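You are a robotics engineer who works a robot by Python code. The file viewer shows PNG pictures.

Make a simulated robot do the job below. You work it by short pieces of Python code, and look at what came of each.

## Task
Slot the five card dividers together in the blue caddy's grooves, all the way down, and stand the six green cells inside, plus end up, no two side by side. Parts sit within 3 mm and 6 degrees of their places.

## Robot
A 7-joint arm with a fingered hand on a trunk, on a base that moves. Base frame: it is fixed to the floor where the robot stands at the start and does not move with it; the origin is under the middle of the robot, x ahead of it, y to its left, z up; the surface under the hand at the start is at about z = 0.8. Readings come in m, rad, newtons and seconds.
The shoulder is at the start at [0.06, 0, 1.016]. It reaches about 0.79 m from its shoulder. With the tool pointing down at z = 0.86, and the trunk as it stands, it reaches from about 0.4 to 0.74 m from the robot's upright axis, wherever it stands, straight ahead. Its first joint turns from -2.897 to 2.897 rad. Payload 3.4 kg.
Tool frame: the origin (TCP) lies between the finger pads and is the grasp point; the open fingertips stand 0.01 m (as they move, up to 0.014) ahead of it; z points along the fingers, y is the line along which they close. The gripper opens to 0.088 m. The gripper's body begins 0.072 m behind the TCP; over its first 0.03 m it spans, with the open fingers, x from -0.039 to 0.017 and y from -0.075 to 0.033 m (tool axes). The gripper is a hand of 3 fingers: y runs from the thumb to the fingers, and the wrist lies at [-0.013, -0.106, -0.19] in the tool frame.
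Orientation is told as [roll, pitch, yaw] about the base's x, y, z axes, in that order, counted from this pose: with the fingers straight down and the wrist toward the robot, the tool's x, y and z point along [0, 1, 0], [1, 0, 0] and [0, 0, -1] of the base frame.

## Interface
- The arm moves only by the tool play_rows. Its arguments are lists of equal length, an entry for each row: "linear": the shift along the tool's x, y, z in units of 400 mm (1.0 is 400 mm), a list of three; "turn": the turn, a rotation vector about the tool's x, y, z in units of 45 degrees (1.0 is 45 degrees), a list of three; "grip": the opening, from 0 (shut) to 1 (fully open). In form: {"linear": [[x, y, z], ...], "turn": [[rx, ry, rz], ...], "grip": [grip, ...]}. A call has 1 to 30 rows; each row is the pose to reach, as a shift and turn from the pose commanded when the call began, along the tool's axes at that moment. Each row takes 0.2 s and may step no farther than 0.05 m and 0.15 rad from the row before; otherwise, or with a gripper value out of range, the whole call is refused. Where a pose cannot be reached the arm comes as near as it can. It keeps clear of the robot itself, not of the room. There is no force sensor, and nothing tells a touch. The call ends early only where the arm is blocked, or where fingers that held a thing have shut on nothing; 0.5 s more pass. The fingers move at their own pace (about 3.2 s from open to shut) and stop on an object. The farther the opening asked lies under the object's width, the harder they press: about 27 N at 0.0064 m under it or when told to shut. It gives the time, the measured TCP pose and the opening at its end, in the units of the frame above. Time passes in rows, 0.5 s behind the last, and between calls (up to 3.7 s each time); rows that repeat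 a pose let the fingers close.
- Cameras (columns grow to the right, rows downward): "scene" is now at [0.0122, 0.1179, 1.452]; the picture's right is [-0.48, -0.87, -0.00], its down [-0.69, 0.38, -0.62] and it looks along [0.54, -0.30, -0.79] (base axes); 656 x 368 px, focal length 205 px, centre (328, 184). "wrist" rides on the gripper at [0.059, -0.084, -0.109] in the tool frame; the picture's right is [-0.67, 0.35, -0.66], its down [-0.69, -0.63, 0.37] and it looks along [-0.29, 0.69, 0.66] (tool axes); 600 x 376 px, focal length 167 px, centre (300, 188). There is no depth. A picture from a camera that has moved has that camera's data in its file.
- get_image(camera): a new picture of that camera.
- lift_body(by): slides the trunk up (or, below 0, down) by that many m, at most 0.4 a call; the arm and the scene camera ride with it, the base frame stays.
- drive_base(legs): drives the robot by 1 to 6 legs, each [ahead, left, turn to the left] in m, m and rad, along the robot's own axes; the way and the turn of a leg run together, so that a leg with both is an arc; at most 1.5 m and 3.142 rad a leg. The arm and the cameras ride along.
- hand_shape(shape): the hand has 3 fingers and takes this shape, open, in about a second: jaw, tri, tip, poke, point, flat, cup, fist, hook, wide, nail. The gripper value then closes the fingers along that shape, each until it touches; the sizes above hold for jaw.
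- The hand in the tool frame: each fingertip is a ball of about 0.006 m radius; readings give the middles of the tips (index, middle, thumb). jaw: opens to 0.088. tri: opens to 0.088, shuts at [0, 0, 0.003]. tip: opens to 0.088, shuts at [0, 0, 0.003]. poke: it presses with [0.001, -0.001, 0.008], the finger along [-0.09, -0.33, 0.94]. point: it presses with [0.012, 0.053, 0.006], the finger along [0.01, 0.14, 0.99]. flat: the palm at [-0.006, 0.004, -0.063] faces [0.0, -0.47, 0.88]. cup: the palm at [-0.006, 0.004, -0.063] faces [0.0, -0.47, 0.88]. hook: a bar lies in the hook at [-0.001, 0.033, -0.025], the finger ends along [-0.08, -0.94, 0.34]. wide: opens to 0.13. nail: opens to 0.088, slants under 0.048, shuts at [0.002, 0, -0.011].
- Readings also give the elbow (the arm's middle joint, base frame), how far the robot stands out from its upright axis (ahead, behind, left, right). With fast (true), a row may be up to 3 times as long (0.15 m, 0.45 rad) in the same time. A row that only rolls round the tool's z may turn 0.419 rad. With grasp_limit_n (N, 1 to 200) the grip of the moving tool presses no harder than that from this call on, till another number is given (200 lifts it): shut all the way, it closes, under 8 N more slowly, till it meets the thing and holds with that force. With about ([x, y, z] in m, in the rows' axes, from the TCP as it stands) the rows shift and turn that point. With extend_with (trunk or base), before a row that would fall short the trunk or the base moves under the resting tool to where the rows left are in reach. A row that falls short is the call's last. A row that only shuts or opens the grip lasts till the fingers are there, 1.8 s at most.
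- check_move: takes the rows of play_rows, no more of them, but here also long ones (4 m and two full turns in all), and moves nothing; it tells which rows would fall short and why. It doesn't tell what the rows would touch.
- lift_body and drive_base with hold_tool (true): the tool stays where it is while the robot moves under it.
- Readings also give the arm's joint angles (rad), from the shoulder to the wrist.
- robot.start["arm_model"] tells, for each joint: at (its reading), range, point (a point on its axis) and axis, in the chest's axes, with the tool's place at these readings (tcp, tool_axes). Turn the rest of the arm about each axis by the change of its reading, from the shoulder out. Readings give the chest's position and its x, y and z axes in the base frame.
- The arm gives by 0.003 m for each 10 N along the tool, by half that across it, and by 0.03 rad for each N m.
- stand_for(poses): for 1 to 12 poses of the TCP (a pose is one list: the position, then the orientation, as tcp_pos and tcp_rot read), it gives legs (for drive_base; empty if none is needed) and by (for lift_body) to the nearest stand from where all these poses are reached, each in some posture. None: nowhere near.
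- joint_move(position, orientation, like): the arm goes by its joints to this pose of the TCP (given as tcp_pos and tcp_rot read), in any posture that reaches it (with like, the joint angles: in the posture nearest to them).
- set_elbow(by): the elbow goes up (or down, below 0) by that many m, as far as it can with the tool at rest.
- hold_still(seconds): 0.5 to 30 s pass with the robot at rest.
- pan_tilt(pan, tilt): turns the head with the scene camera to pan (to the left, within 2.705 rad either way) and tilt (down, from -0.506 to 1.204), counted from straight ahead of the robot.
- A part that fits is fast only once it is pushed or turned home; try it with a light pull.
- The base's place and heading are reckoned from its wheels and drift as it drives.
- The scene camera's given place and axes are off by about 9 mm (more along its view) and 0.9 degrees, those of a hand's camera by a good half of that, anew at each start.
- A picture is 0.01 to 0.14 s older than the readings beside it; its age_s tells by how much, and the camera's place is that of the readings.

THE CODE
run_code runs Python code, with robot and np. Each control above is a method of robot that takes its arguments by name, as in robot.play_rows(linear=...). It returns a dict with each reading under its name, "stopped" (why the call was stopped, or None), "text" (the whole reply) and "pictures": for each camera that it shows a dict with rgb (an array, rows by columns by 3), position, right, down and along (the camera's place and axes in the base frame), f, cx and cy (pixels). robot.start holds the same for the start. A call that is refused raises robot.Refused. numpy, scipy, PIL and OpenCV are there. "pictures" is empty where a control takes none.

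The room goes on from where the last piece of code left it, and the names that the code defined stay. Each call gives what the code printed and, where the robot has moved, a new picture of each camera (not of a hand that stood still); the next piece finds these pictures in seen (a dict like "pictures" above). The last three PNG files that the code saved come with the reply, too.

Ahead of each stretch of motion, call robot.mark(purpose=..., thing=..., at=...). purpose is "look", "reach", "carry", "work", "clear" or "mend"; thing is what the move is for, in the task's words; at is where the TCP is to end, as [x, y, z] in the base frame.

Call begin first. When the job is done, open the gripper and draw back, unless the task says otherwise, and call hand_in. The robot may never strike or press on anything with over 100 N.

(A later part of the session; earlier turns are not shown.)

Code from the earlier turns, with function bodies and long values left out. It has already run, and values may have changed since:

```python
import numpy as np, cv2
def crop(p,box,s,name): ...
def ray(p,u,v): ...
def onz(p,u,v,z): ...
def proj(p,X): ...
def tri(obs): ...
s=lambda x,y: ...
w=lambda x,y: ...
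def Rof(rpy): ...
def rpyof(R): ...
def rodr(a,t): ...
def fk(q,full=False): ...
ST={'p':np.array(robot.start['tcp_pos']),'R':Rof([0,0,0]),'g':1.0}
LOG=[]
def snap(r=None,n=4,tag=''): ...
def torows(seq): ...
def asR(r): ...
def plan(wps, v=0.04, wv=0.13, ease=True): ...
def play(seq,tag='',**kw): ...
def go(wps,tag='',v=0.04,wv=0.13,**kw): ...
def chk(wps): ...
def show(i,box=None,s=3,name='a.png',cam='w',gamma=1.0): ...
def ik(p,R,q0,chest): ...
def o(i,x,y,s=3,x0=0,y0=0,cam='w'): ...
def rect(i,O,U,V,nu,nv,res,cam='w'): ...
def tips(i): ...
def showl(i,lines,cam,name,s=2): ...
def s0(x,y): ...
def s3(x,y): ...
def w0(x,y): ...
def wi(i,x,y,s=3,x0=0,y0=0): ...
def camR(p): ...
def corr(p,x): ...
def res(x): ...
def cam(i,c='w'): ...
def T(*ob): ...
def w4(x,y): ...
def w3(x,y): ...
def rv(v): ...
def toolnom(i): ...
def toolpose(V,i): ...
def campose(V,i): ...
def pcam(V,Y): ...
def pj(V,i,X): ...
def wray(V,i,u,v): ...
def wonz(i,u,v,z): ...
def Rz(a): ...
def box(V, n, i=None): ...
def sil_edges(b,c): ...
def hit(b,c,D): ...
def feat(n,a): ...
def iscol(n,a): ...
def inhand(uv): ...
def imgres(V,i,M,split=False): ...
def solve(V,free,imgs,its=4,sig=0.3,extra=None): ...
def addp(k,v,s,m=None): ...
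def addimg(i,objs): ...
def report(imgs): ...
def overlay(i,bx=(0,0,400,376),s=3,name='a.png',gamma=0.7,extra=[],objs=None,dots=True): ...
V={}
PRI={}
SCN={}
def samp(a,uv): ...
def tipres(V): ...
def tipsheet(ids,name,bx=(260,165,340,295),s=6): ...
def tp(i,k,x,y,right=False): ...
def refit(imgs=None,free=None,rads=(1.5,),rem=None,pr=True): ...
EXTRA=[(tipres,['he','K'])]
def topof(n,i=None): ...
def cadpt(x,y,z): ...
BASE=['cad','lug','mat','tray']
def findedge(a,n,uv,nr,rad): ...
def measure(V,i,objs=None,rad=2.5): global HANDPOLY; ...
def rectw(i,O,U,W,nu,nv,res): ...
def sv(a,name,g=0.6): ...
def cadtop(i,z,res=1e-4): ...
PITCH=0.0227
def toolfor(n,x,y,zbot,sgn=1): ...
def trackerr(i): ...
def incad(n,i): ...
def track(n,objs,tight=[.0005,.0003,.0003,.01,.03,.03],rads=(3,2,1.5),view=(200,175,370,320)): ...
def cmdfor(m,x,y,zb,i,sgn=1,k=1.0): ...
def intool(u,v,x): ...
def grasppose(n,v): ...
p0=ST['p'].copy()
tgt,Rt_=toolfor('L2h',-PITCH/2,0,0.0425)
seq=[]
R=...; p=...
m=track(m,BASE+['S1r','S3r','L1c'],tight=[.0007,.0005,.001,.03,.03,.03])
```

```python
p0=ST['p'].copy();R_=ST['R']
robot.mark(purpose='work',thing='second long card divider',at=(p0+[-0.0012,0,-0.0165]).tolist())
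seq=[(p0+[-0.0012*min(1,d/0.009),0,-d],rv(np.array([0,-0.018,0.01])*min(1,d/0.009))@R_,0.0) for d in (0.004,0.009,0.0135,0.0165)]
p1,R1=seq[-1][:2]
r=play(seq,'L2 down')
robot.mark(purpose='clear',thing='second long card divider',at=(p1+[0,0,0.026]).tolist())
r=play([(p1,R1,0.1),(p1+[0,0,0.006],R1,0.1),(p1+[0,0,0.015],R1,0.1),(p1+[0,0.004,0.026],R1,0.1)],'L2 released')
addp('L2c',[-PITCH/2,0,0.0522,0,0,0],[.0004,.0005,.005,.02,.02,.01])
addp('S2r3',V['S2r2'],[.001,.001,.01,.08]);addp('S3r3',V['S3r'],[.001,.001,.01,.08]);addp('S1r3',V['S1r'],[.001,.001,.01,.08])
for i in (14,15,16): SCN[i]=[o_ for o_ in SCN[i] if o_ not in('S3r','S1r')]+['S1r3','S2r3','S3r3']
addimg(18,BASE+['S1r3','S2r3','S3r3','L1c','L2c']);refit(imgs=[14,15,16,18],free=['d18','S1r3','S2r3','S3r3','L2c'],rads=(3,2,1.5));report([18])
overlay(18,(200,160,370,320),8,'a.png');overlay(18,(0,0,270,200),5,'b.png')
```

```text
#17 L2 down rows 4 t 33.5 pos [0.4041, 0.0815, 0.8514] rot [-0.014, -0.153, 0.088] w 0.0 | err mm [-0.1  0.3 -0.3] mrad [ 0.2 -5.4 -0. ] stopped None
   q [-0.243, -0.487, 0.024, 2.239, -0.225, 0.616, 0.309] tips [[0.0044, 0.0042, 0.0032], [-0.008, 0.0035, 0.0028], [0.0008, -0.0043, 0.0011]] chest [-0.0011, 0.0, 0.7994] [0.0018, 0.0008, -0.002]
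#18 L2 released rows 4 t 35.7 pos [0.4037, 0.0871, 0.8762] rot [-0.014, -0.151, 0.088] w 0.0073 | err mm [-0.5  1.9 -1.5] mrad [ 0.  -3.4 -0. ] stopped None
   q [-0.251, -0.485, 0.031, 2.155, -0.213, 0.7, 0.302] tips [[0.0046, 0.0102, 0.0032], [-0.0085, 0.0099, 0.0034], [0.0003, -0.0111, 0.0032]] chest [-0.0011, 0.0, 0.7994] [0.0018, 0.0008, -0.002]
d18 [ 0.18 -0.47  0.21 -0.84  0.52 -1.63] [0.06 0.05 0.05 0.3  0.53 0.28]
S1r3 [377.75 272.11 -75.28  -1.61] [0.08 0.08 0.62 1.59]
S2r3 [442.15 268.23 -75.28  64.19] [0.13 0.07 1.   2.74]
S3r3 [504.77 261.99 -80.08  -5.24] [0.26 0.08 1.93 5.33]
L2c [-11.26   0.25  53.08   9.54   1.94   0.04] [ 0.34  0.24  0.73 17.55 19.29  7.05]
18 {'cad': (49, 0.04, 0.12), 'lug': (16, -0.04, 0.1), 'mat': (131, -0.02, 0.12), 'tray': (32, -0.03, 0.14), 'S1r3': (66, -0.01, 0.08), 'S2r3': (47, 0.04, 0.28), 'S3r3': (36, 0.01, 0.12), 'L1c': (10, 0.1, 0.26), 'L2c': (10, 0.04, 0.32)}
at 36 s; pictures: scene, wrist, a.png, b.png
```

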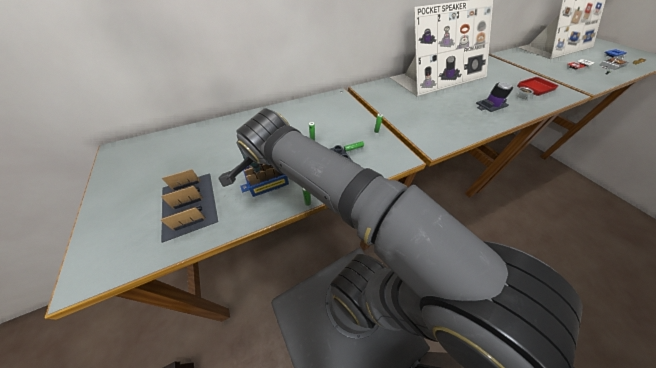

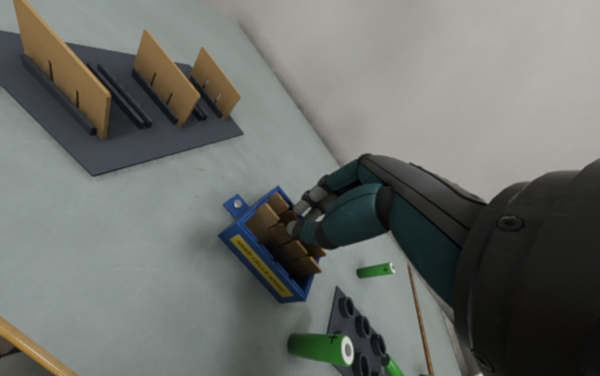

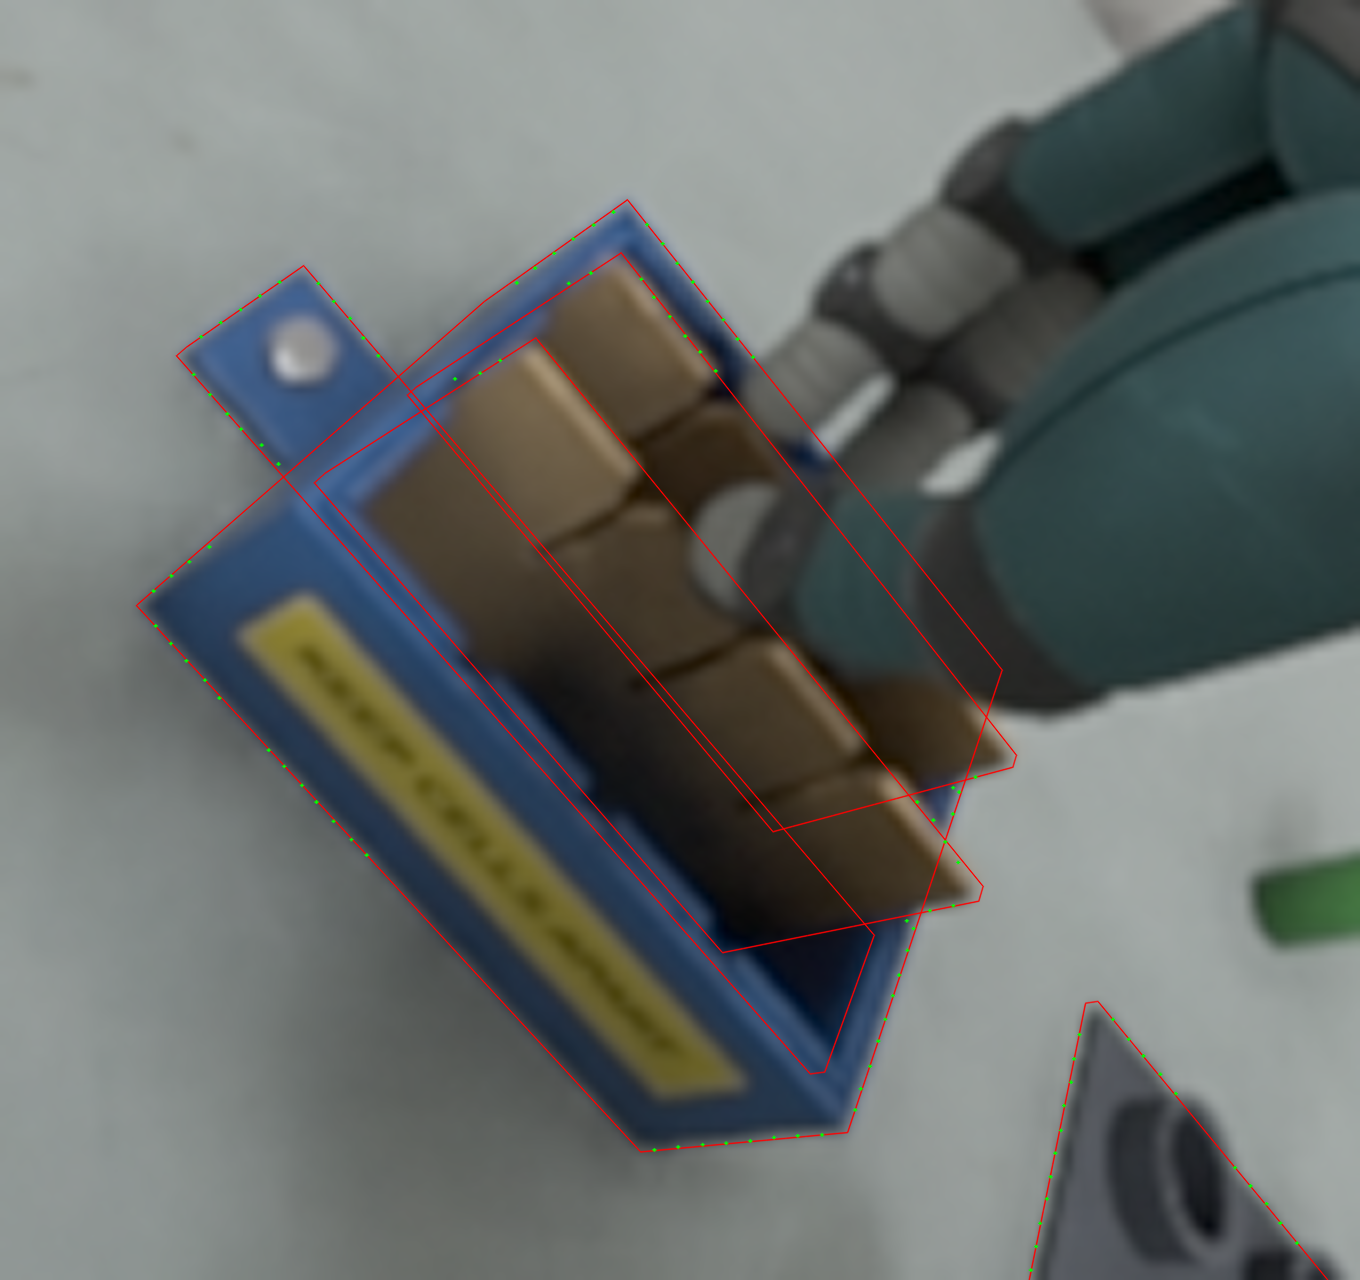

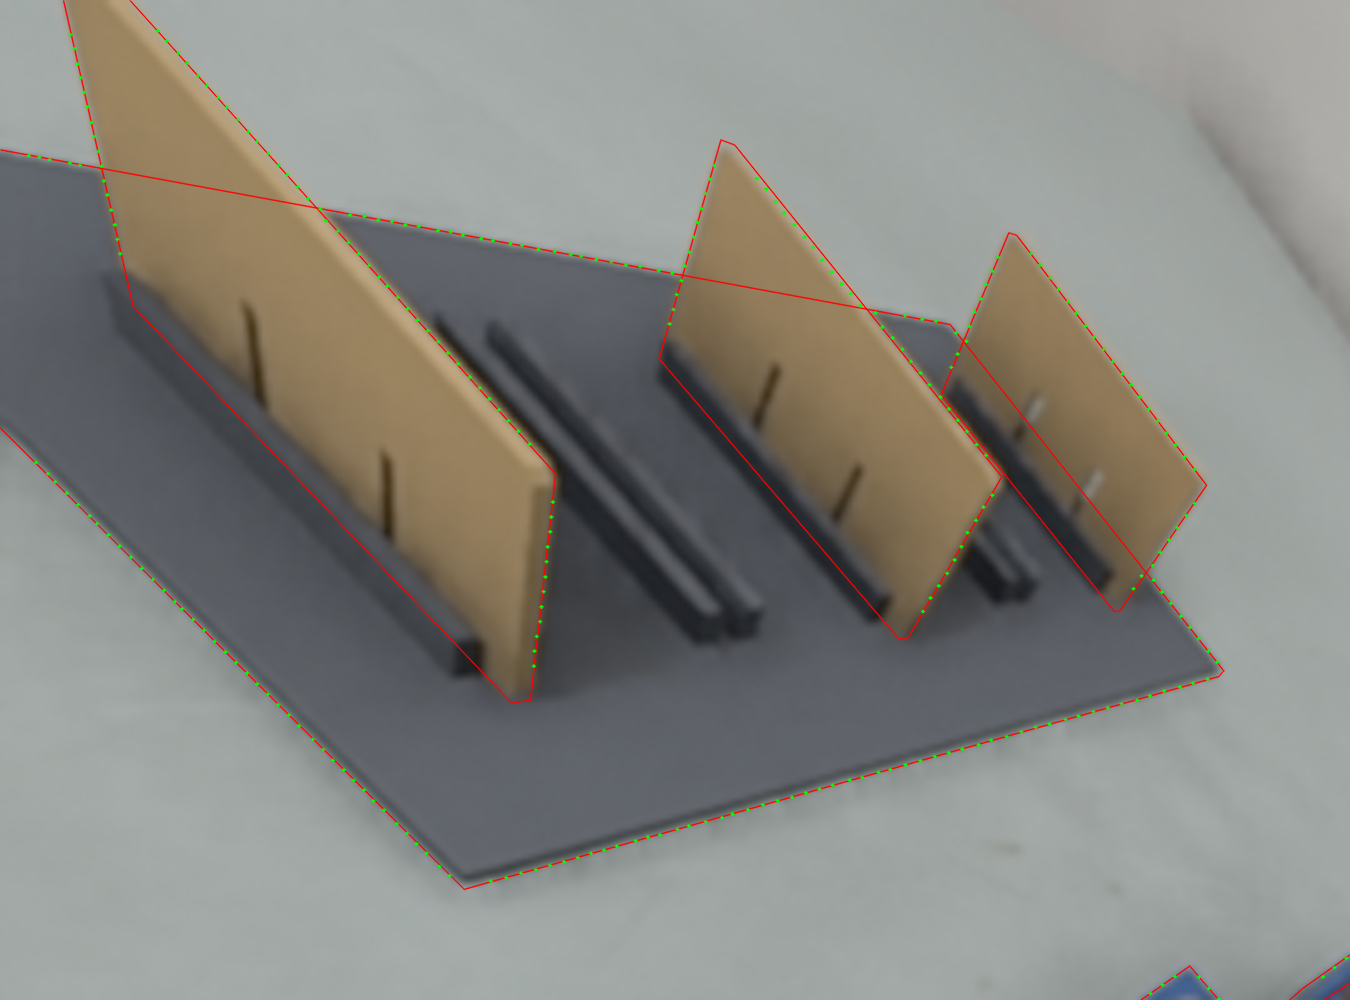

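```python
vS=np.array([0.0012,-0.005,0.004,0,0.03,-0.02])
G,RG=grasppose('S1r3',vS)
addp('S1h',vS,[.001,.001,.001,.02,.05,.05])
for y in (-PITCH,PITCH):
    a_,Ra=toolfor('S1h',0,y,0.07,-1);b_,_=toolfor('S1h',0,y,0.015,-1)
    print(chk([(G+[0,0,0.02],RG,.1),(G,RG,.1),(G+[0,0,0.06],RG,.1),(a_,Ra,.1),(b_,Ra,.1)]))
robot.mark(purpose='reach',thing='first short card divider',at=G.tolist())
ST['g']=0.15
seq=plan([(G+[0.002,-0.04,0.036],RG,None),(G+[0,0,0.018],RG,None,0.02),(G+[0,0,0.0005],RG,None,0.007)])
seq.append((seq[-1][0],RG,0.0))
r=play(seq,'grasp S1')
addimg(19,BASE+['S2r3','S3r3','L1c','L2c','S1h']);refit(imgs=[19],free=['d19','S1h'],rads=(3,2,1.5));report([19]);print(np.round(np.r_[trackerr(19)]*1e3,2))
overlay(19,(220,150,420,330),7,'a.png')
```

```text
every row is in reach
fingertips at the last pose, as now bent (base frame): [[0.423, 0.037, 0.855], [0.409, 0.038, 0.855], [0.42, 0.058, 0.855]]
every row is in reach
fingertips at the last pose, as now bent (base frame): [[0.427, 0.082, 0.855], [0.413, 0.083, 0.855], [0.424, 0.103, 0.855]]
#19 grasp S1 rows 11 t 39.3 pos [0.3758, 0.2776, 0.8456] rot [-0.002, -0.03, -0.056] w 0.0001 | err mm [-1.1  0.4 -1.5] mrad [-1.6  1.7 -0.8] stopped None
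   q [-0.197, -0.033, 0.714, 1.794, -0.616, 1.042, 1.199] tips [[0.0051, 0.004, 0.0038], [-0.0077, 0.0049, 0.0029], [0.0009, -0.0028, 0.0021]] chest [-0.001, 0.0002, 0.7993] [0.0018, 0.0008, -0.002]
d19 [ 0.21 -0.02 -0.07  0.55  0.68 -0.4 ] [0.08 0.06 0.14 0.63 1.01 0.47]
S1h [  2.07  -6.08   4.41 -12.42  20.61 -18.84] [0.48 0.28 0.79 7.77 8.36 7.55]
19 {'cad': (35, 0.11, 0.17), 'lug': (6, 0.08, 0.14), 'mat': (88, -0.0, 0.12), 'tray': (7, 0.04, 0.18), 'S2r3': (11, 1.23, 1.81), 'S3r3': (16, -0.02, 0.19), 'L1c': (16, 0.06, 0.21), 'L2c': (9, 0.64, 0.94), 'S1h': (23, 0.07, 0.13)}
[-0.03  0.61 -1.1   0.55  0.94 -0.86]
at 39 s; pictures: scene, wrist, a.png
```

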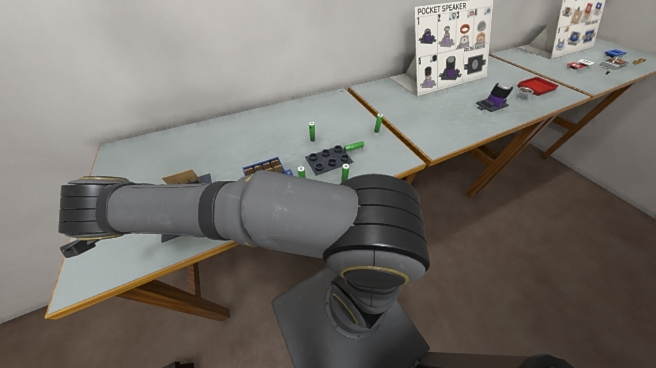

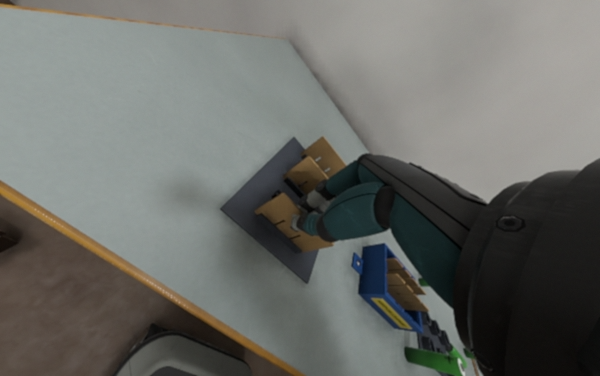

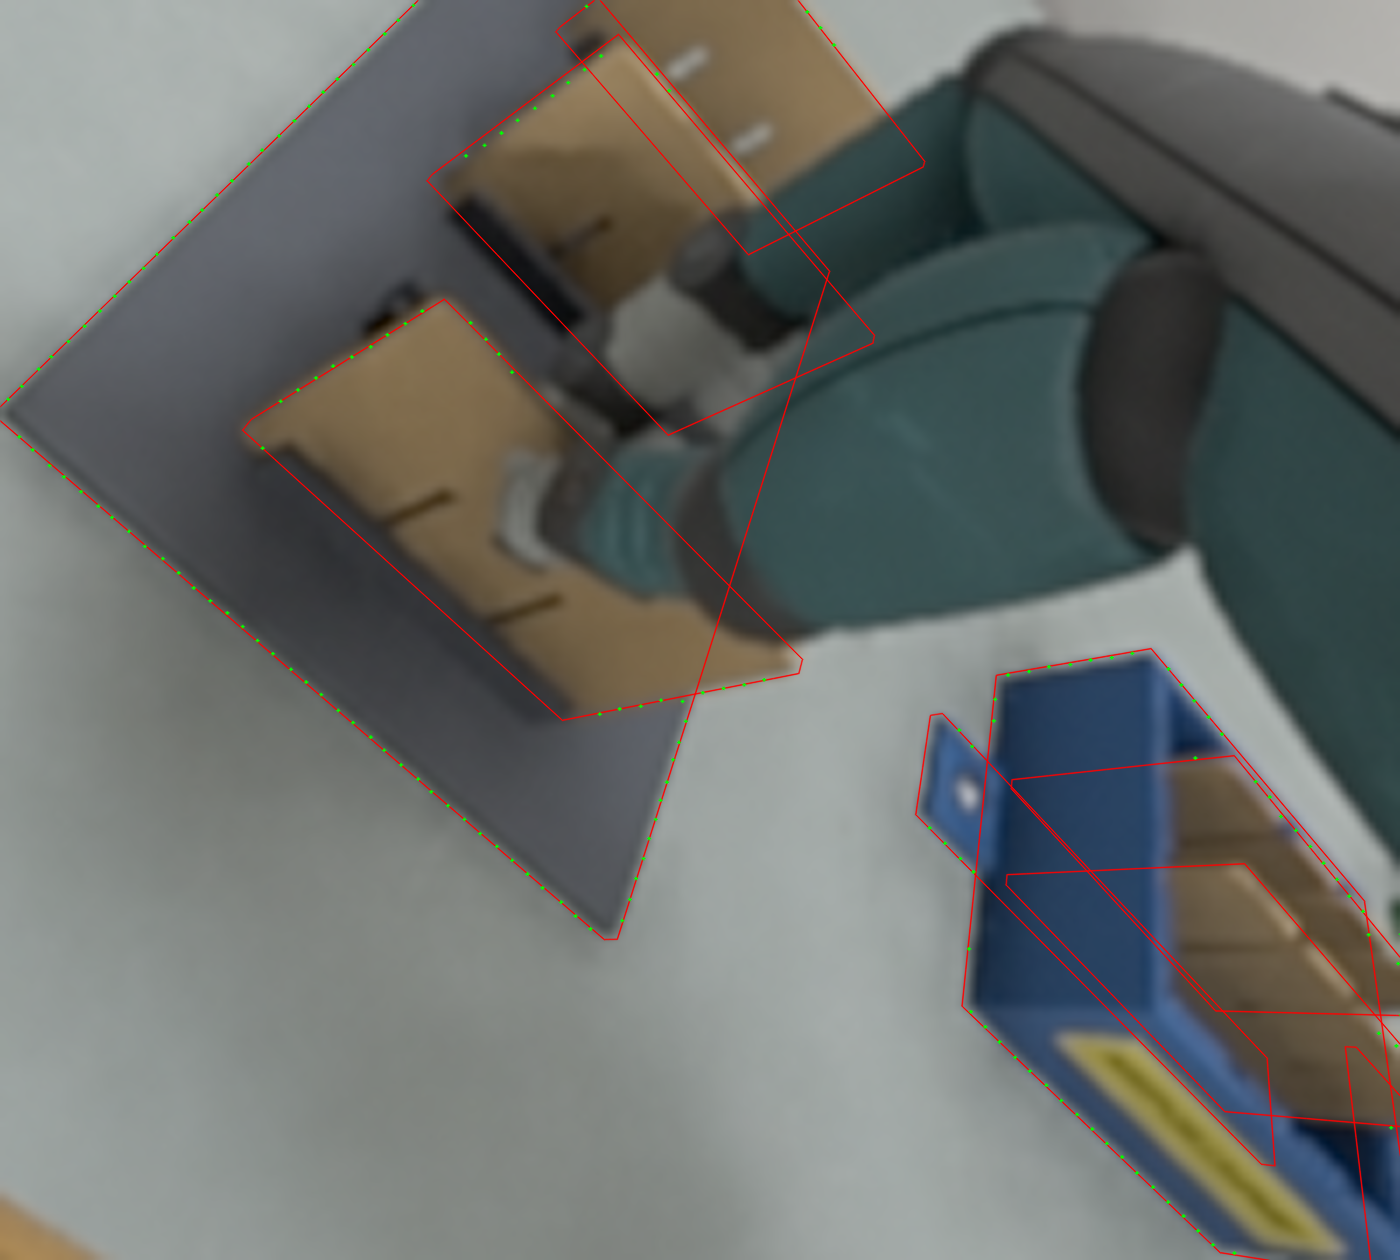

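```python
V['S1h'][3:]=[-0.005,0.06,-0.05]
p0=ST['p'].copy();tgt,Rt_=toolfor('S1h',0,-PITCH,0.059,-1)
robot.mark(purpose='carry',thing='first short card divider',at=toolfor('S1h',0,-PITCH,0.017,-1)[0].tolist())
r=go([(p0+[0,0,0.016],None,None,0.009),(p0+[-0.001,-0.015,0.058],None,None,0.022),(tgt+[0,0.012,0.016],Rt_,None,0.04),(tgt,None,None,0.010)],'S1 above caddy',wv=0.14)
m=track('S1h',BASE+['L1c','L2c'],tight=[.001,.0007,.0007,.02,.1,.1],rads=(4,3,2,1.5),view=(200,150,370,310))
```

```text
#20 S1 above caddy rows 17 t 43.2 pos [0.4198, 0.0472, 0.9031] rot [0.006, -0.06, -1.594] w 0.0001 | err mm [-1.  -0.4  0.9] mrad [ 0.  -2.5  3.2] stopped None
   q [-0.017, 0.18, 0.492, 1.408, -0.723, 1.901, 1.99] tips [[0.0051, 0.004, 0.0038], [-0.0115, 0.0043, 0.0028], [0.0009, -0.0028, 0.0021]] chest [-0.001, 0.0001, 0.7994] [0.0018, 0.0008, -0.002]
d20 [ 2.38  2.05 -0.56  1.83 -4.08 -2.06] [0.13 0.1  0.16 0.98 1.19 0.66]
S1h20 [  2.    -6.12   5.21 -23.19  91.79 -29.57] [0.32 0.18 0.43 6.13 4.73 5.39]
20 {'cad': (50, -0.04, 0.16), 'lug': (23, -0.0, 0.18), 'tray': (24, 0.02, 0.06), 'L1c': (6, -0.09, 0.6), 'L2c': (24, 0.15, 0.25), 'S1h20': (32, -0.01, 0.13)}
S1h20 bottom ends [[35.67, -19.53, 59.03], [-33.9, -20.95, 59.76]] top ends [[36.21, -21.14, 107.14], [-33.37, -22.55, 107.87]]
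track [ 1.56  0.64 -0.38  1.52 -8.87  0.09]
at 43 s; pictures: scene, wrist, a.png
```

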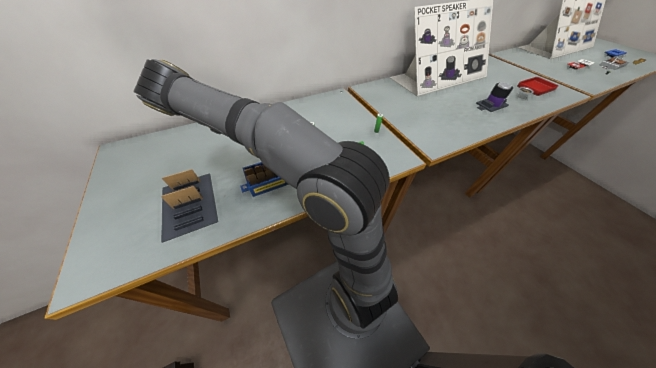

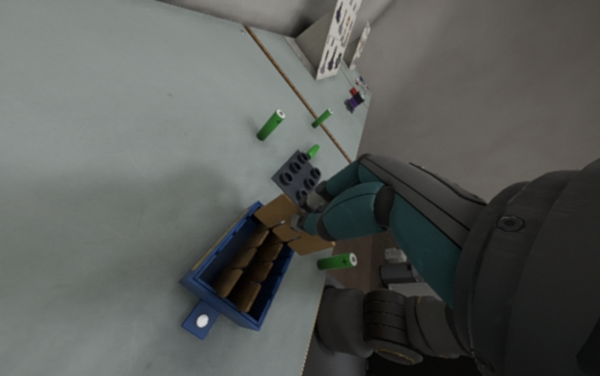

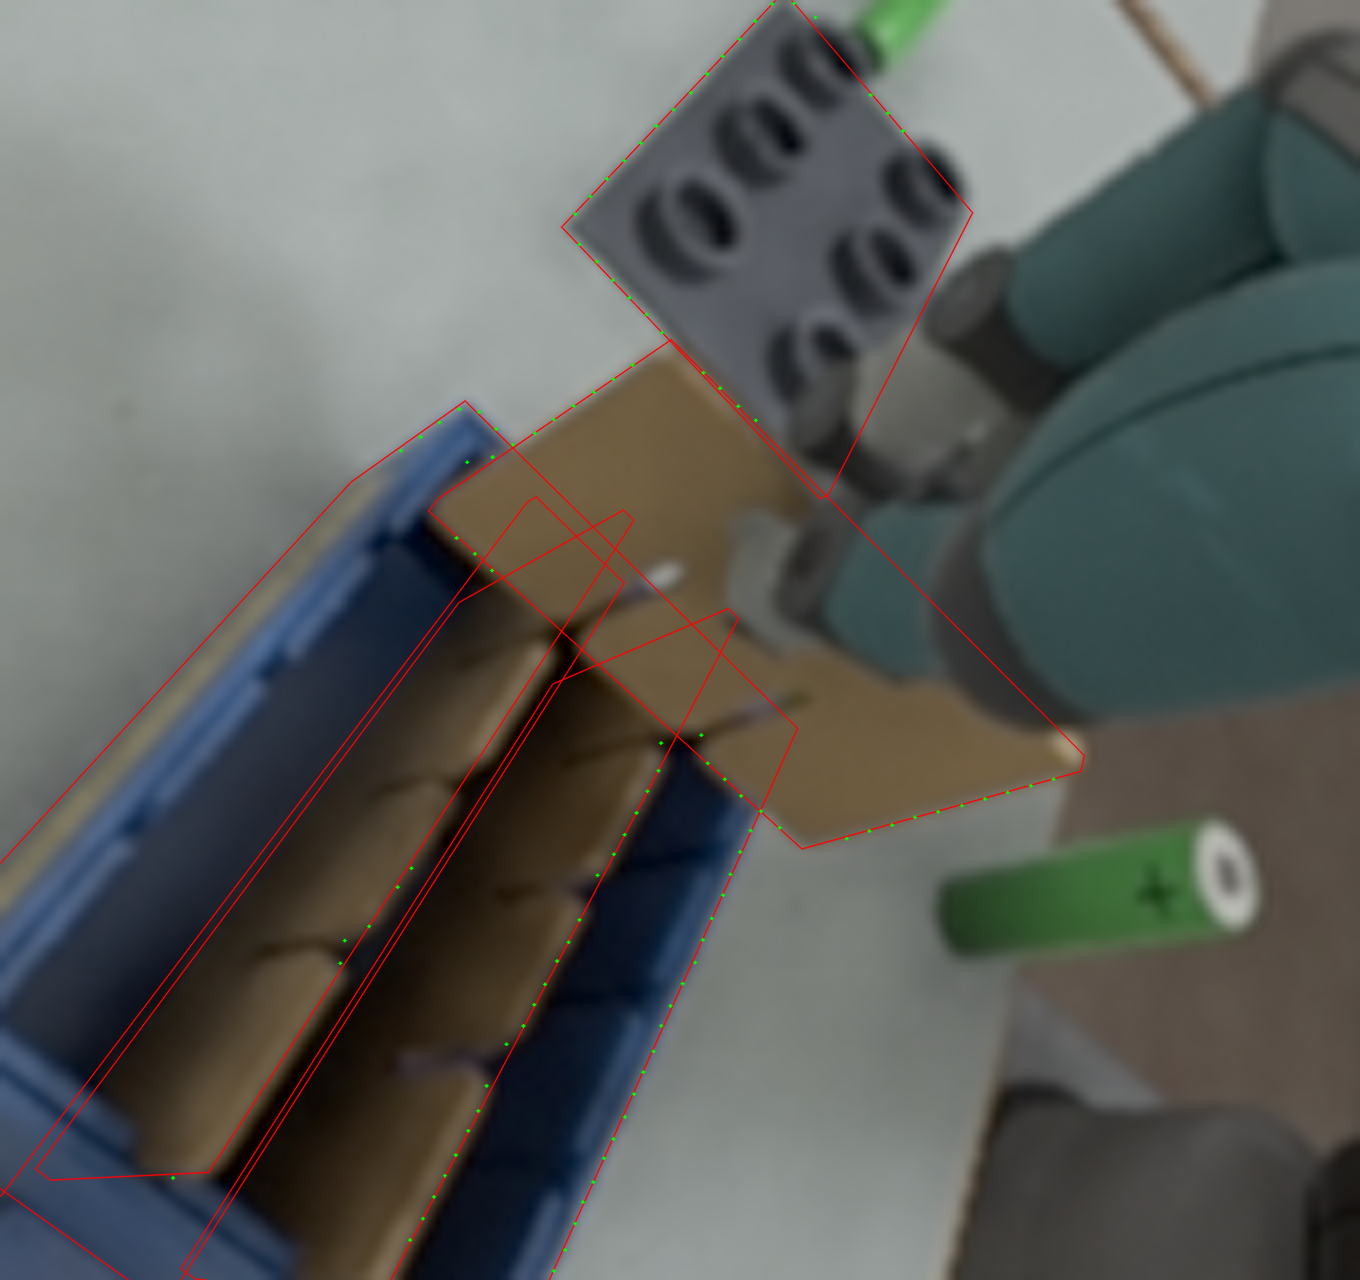

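```python
PRI['d20']=(np.zeros(6),[.001]*3+[.003]*3)
for n,x in(('L1c',1),('L2c',-1)): PRI[n]=(np.array([x*PITCH/2,0,0.0522,0,0,0]),[.0003,.0004,.003,.002,.006,.003])
SCN[19]=[o_ for o_ in SCN[19] if o_!='S2r3']
def samegrasp(a,b):
    def f(V):
        # the pinch point keeps its place on the card
        pa,pb=[rv(V[k][3:]).T@(np.array([0.001,0,-0.003])-V[k][:3]) for k in(a,b)]
        return (pa-pb)/0.00025
    EXTRA.append((f,[a,b]))
def rackgrasp(nr,nh,i):
    def f(V):
        C,R,h=box(V,nr,i);C2,R2,h2=box(V,nh,i)
        return np.concatenate([((C+R@(h*[0,s_,-1]))-(C2+R2@(h*[0,s_,-1])))/[.0006,.0004,.0003] for s_ in(1,-1)])
    EXTRA.append((f,[nr,nh,'d%d'%i,'zt','mat']))
rackgrasp('S1r3','S1h',19);rackgrasp('L2r','L2h',13);samegrasp('S1h','S1h20')
sd=refit(rads=(1.5,));incad(m,20);report([20])
def slots(n,i):
    C,R,h=box(V,n,i);out=[]
    if n[0]=='S':
        for y in(-PITCH/2,PITCH/2): out.append([C+R@[0,y,-h[2]],C+R@[0,y,0]])
    else:
        for y in(-PITCH,0,PITCH): out.append([C+R@[0,y,h[2]],C+R@[0,y,0]])
    return out
overlay(20,(220,175,350,290),12,'a.png',gamma=0.55,extra=slots(m,20)+slots('L1c',20)+slots('L2c',20),objs=[m])
print(np.round(np.r_[trackerr(20)]*1e3,2))
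```

```text
he [ -2.81  -0.28   1.64   6.83 -11.4   -9.41] [0.18 0.21 0.3  1.   0.83 0.7 ]
K [  0.06  -0.15 147.62  -4.44] [  0.46   0.14 158.62 187.13]
zt [799.39] [0.27]
bias [-61.1  -26.64  74.89] [39.66 36.78 49.14]
cad [416.22  68.51 -76.08  76.76  99.4   38.39] [0.23 0.18 0.98 0.11 0.12 0.09]
lug [ 23.59 143.56   3.32] [0.11 0.16 0.14]
mat [441.36 267.12 -76.   170.07 120.19   3.04] [0.25 0.21 0.99 0.22 0.13 0.13]
tray [ 401.9  -120.82  -75.85   84.05  124.12    2.99] [0.33 0.28 1.12 0.16 0.22 0.16]
card [ 2.21 92.18 69.59 48.15] [0.06 0.14 0.12 0.1 ]
S1r [377.47 271.96 -74.77   0.58] [0.25 0.23 1.09 1.15]
L1r [409.38 269.63 -76.9    0.79] [0.26 0.22 1.32 1.89]
S2r [441.05 267.13 -76.81   7.1 ] [0.27 0.22 1.69 2.63]
L2r [473.28 264.78 -77.12  -3.89] [0.26 0.22 1.3  2.44]
S3r [505.61 262.14 -78.81 -24.07] [0.29 0.22 1.56 3.33]
L1h [  2.04 -14.66   4.5    1.59  66.02 -49.79] [0.36 0.19 0.42 5.08 3.99 4.3 ]
L1h8 [  1.86 -14.66   4.62   3.    65.07 -51.6 ] [0.25 0.16 0.24 4.12 3.6  3.39]
L1h9 [  1.94 -14.84   4.5    7.68  78.48 -52.64] [ 0.43  0.21  0.5   9.41 15.25  8.74]
L1h10 [  2.14 -15.01   5.29   1.72  85.98 -53.8 ] [ 0.49  0.25  0.56 10.42 28.1   9.6 ]
S2r2 [440.94 267.31 -77.26  70.92] [0.25 0.21 1.23 1.8 ]
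L1c [11.13  0.39 52.65  1.48  3.38 -0.04] [0.1  0.11 0.16 1.82 5.74 1.85]
L2h [  1.18 -13.85   4.38   3.51  40.32 -64.4 ] [0.38 0.21 0.29 3.96 9.53 4.17]
L2h14 [   0.61  -13.02    4.58    6.9   123.94 -129.37] [0.33 0.19 0.36 4.75 4.19 4.39]
L2h15 [   0.23  -12.91    4.79    1.24  128.51 -144.63] [0.25 0.17 0.24 4.16 4.52 4.36]
L2h16 [   0.59  -12.9     4.96    8.56  150.18 -161.67] [ 0.45  0.25  0.49 12.4  17.96 12.54]
L2c [-11.39   0.23  52.16   0.33   0.32   1.61] [0.1  0.14 0.21 1.93 5.84 2.21]
S2r3 [441.93 268.25 -73.65  65.73] [0.28 0.22 1.5  2.96]
S3r3 [504.67 262.03 -79.37  -8.5 ] [0.34 0.23 2.39 5.19]
S1r3 [377.55 272.23 -74.07   1.32] [0.26 0.24 1.18 1.86]
S1h [  1.69  -6.14   4.52   2.92  35.87 -13.41] [0.31 0.19 0.29 4.3  9.74 6.63]
S1h20 [  2.09  -6.16   4.86 -25.37  92.11 -32.94] [0.28 0.2  0.31 5.81 5.03 4.35]
d20 [ 2.67  1.94 -0.44  1.82 -1.24 -2.13] [0.37 0.27 0.22 1.46 2.29 0.93]
S1h20 bottom ends [[35.85, -19.8, 58.8], [-33.72, -20.97, 59.88]] top ends [[36.62, -21.4, 106.92], [-32.95, -22.57, 108.0]]
20 {'cad': (50, -0.01, 0.16), 'lug': (23, 0.07, 0.13), 'tray': (24, 0.01, 0.09), 'L1c': (6, 0.07, 0.46), 'L2c': (24, -0.02, 0.12), 'S1h20': (31, -0.04, 0.15)}
[ 1.85  0.53 -0.26  1.52 -6.03  0.02]
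at 43 s; pictures: a.png
```

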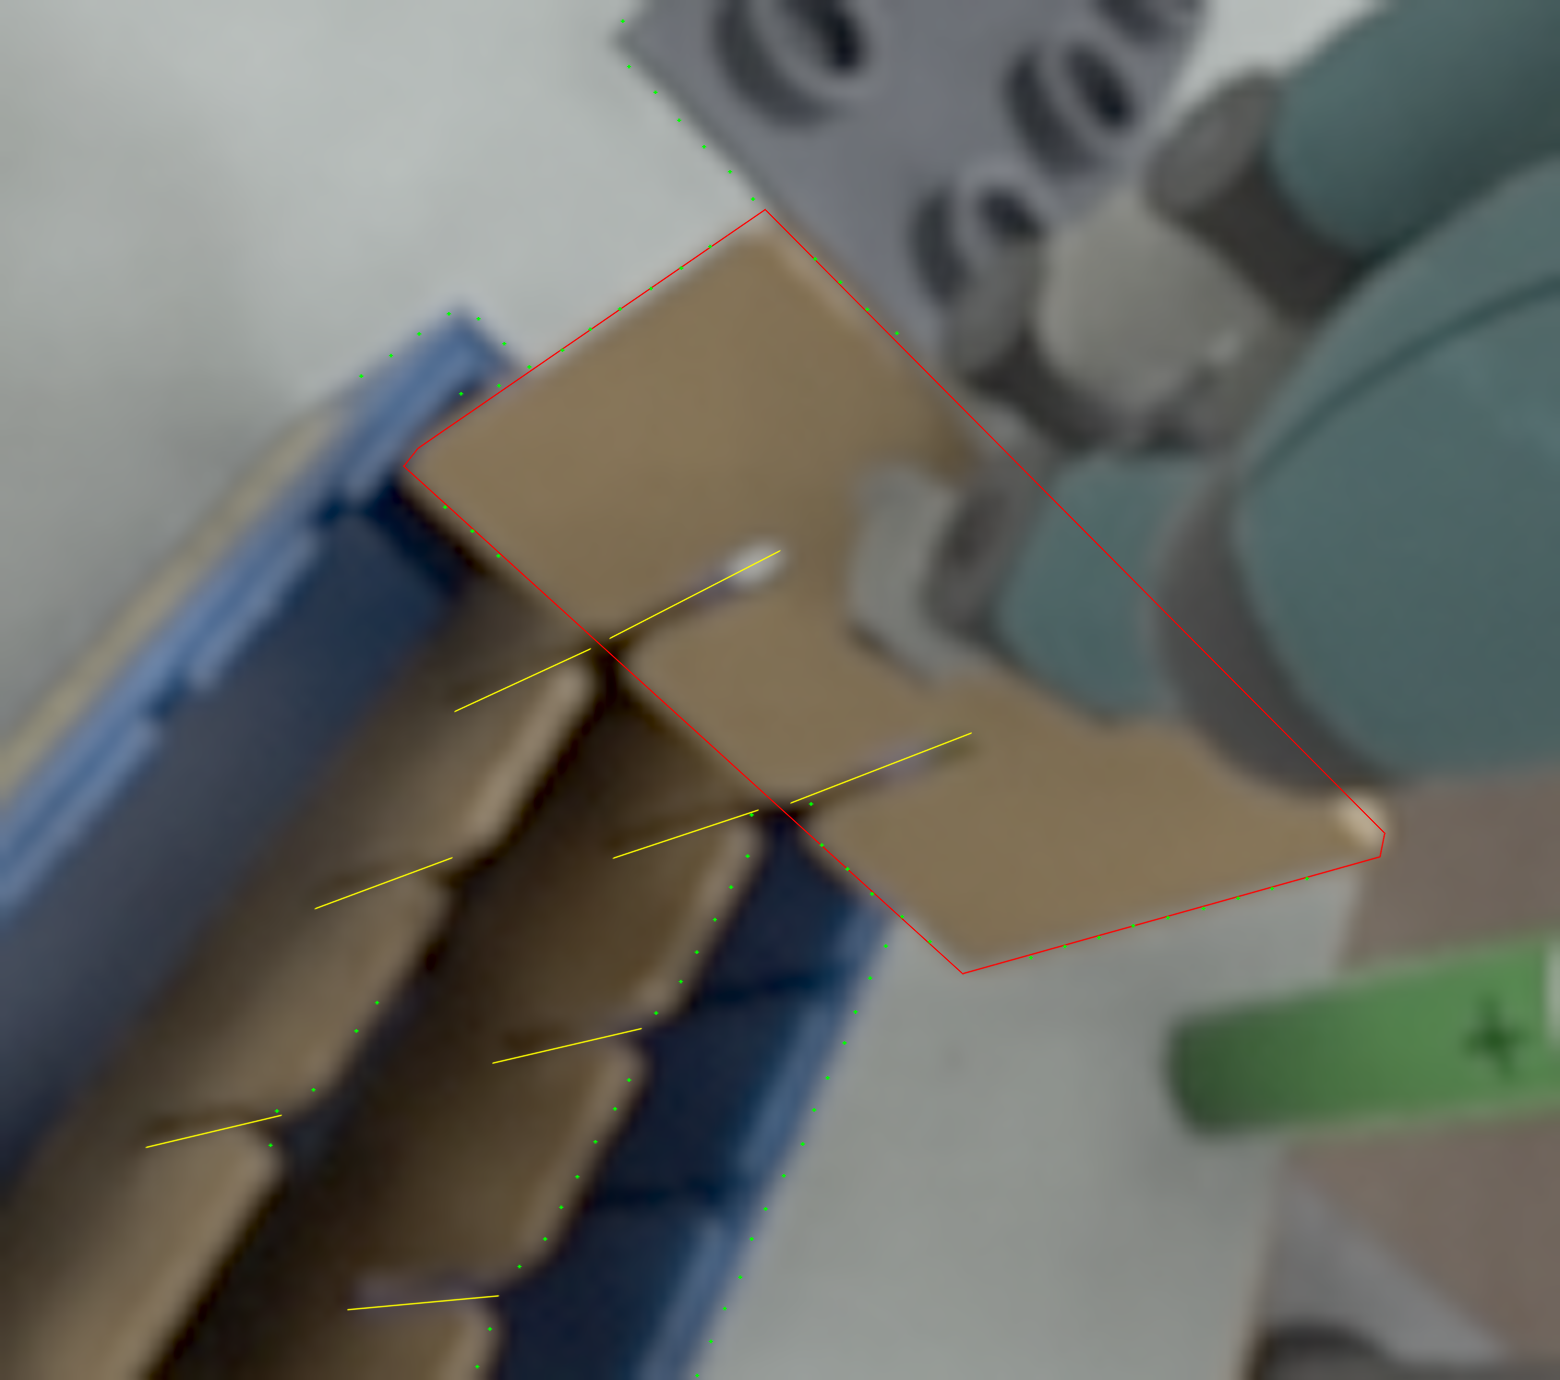

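```python
def addimg(i,objs,big=None):
    big=abs(LOG[i]['r']['tcp_rot'][2])>0.5 or abs(LOG[i]['r']['tcp_rot'][0])>0.3
    SCN[i]=list(objs);addp('d%d'%i,np.zeros(6),[.002]*3+[.003]*3 if big else [.0006]*3+[.0015]*3)
    if big and 'd%d'%(i-1) in V and abs(LOG[i]['r']['tcp_rot'][2]-LOG[i-1]['r']['tcp_rot'][2])<0.3: V['d%d'%i]=V['d%d'%(i-1)].copy()
def cmd2(m,x,y,zb,ep,er=(0,0,0),sgn=-1):
    p,R=toolfor(m,x,y,zb,sgn);return p-np.array(ep),rv(-np.array(er,float))@R
ep=np.array([0.0018,0.0009,-0.0004]);er=np.array([0.0015,-0.004,0])
seq=[(*cmd2(m,0,-PITCH,z,ep,er),0.0) for z in (0.0575,0.055,0.051,0.046,0.042,0.0405)]
r=play(seq,'S1 at rim')
VW=(200,150,370,310)
m=track(m,BASE+['L1c','L2c'],view=VW)
```

```text
#21 S1 at rim rows 6 t 44.7 pos [0.4174, 0.048, 0.883] rot [0.019, -0.096, -1.614] w 0.0001 | err mm [-1.6  1.7 -0.6] mrad [-1.8  1.   0.6] stopped None
   q [-0.03, 0.173, 0.49, 1.492, -0.733, 1.868, 2.063] tips [[0.0051, 0.004, 0.0038], [-0.008, 0.0047, 0.0028], [-0.001, -0.0036, 0.0021]] chest [-0.0009, 0.0001, 0.7994] [0.0018, 0.0008, -0.002]
d21 [ 2.79  1.85  0.05  1.46  0.26 -0.07] [0.14 0.08 0.13 0.99 1.65 0.67]
S1h21 [  2.2   -5.77   4.75 -15.61  93.55  64.75] [0.23 0.15 0.26 5.65 4.7  3.83]
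21 {'cad': (50, -0.04, 0.13), 'lug': (21, 0.06, 0.23), 'tray': (28, 0.0, 0.11), 'L1c': (3, -0.26, 0.39), 'L2c': (25, 0.02, 0.1), 'S1h21': (27, -0.04, 0.17)}
S1h21 bottom ends [[34.3, -18.86, 40.27], [-34.96, -25.69, 40.17]] top ends [[34.21, -18.77, 88.43], [-35.05, -25.6, 88.32]]
track [ 1.02  1.58 -0.61 -0.73 -0.36  0.36]
at 45 s; pictures: scene, wrist, a.png
```

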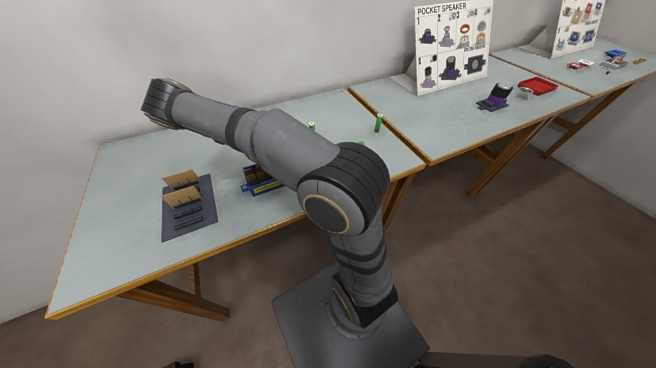

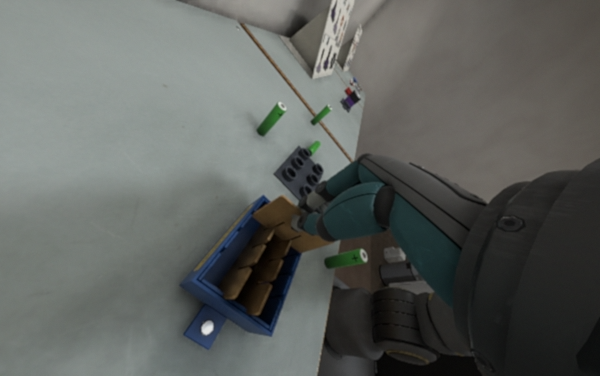

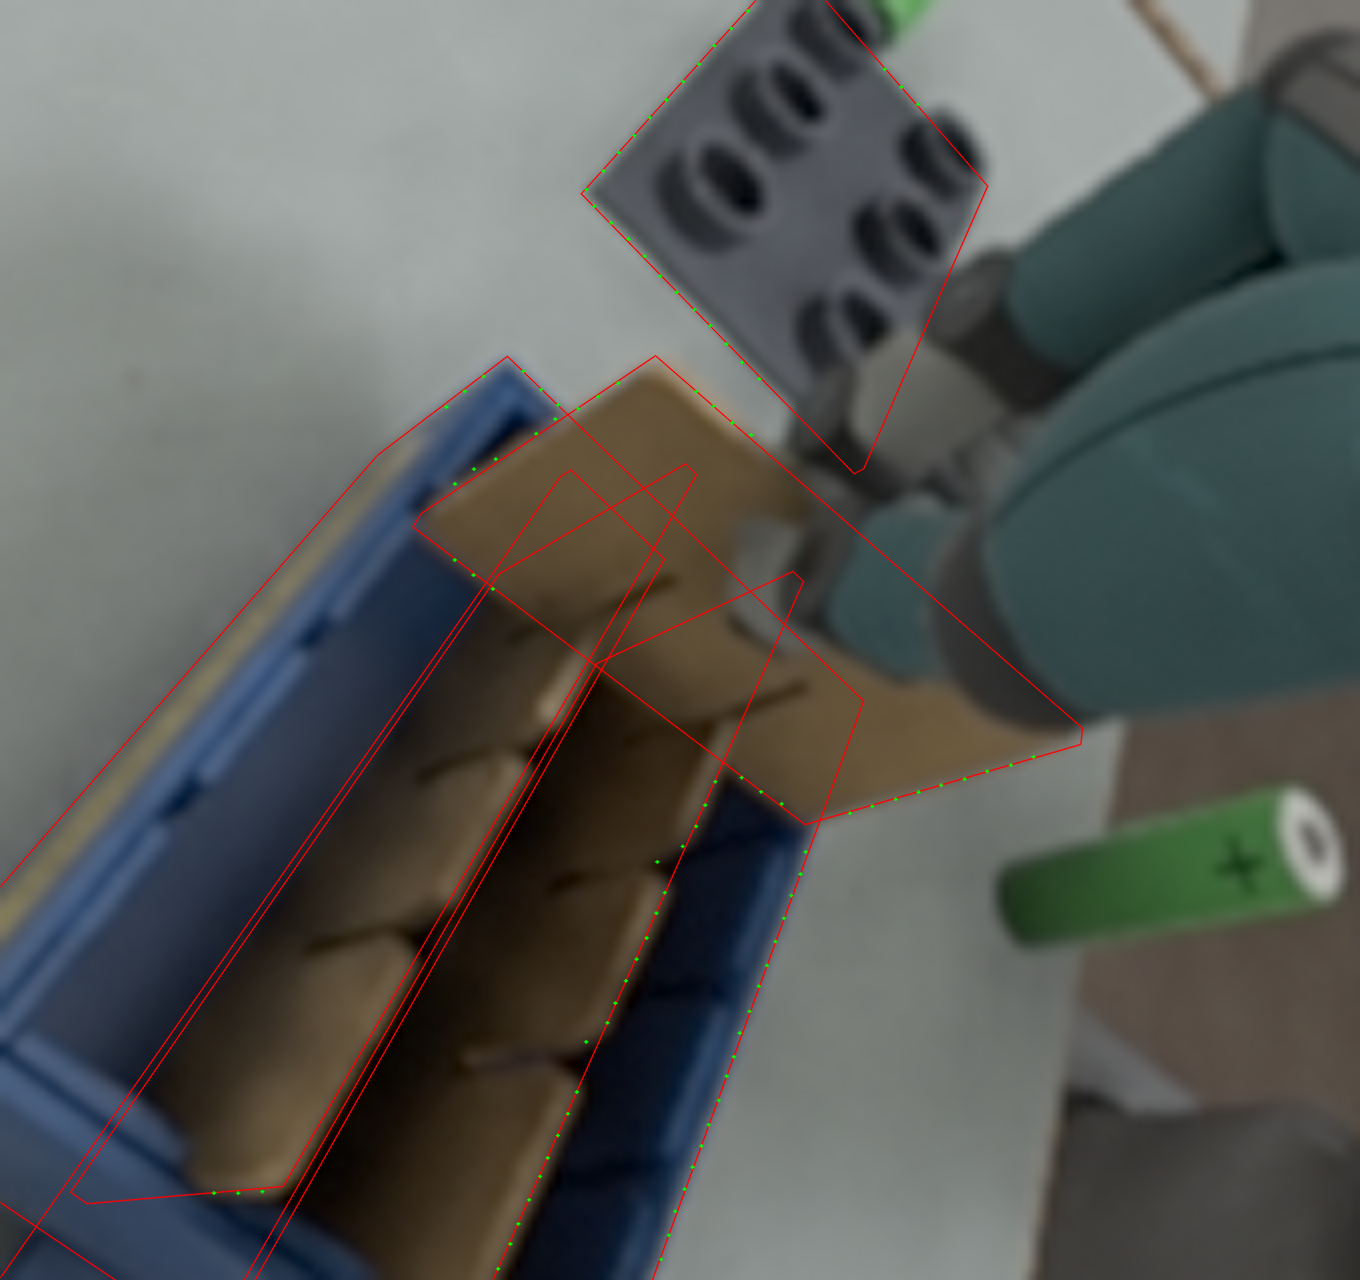

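```python
ep=np.array([0.0012,0.0014,-0.0005]);er=np.array([0,-0.001,0.002])
p,R=cmd2(m,0,-PITCH,0.0398,ep,er)
r=go([(p,R,None)],'S1 squared',wv=0.04)
m=track(m,BASE+['L1c','L2c'],view=VW,tight=[.0005,.0003,.0003,.01,.03,.1],rads=(4,3,2,1.5))
```

```text
#22 S1 squared rows 3 t 45.7 pos [0.419, 0.0463, 0.8833] rot [0.019, -0.097, -1.71] w 0.0001 | err mm [-0.3  0.9  0.3] mrad [-4.  -0.7  4.6] stopped None
   q [-0.042, 0.222, 0.478, 1.436, -0.724, 1.932, 2.135] tips [[0.0053, 0.0028, 0.0041], [-0.0068, 0.0049, 0.0031], [-0.0006, -0.0044, 0.0017]] chest [-0.0009, 0.0001, 0.7994] [0.0018, 0.0008, -0.002]
d22 [ 1.32  1.39 -0.68  1.66 -9.44  0.59] [0.16 0.09 0.13 0.99 1.79 0.68]
S1h22 [  2.23  -5.31   4.68 -11.92  92.75  91.72] [0.24 0.15 0.26 5.87 4.91 3.82]
22 {'cad': (52, -0.09, 0.17), 'lug': (22, -0.03, 0.28), 'tray': (35, 0.06, 0.13), 'L1c': (2, -0.33, 0.48), 'L2c': (25, 0.28, 0.44), 'S1h22': (25, -0.05, 0.19)}
S1h22 bottom ends [[35.39, -22.2, 40.06], [-34.17, -24.34, 39.1]] top ends [[34.71, -22.01, 88.21], [-34.84, -24.15, 87.25]]
track [  0.71   1.13  -0.61  -3.88 -12.29   5.64]
at 46 s; pictures: scene, wrist, a.png
```

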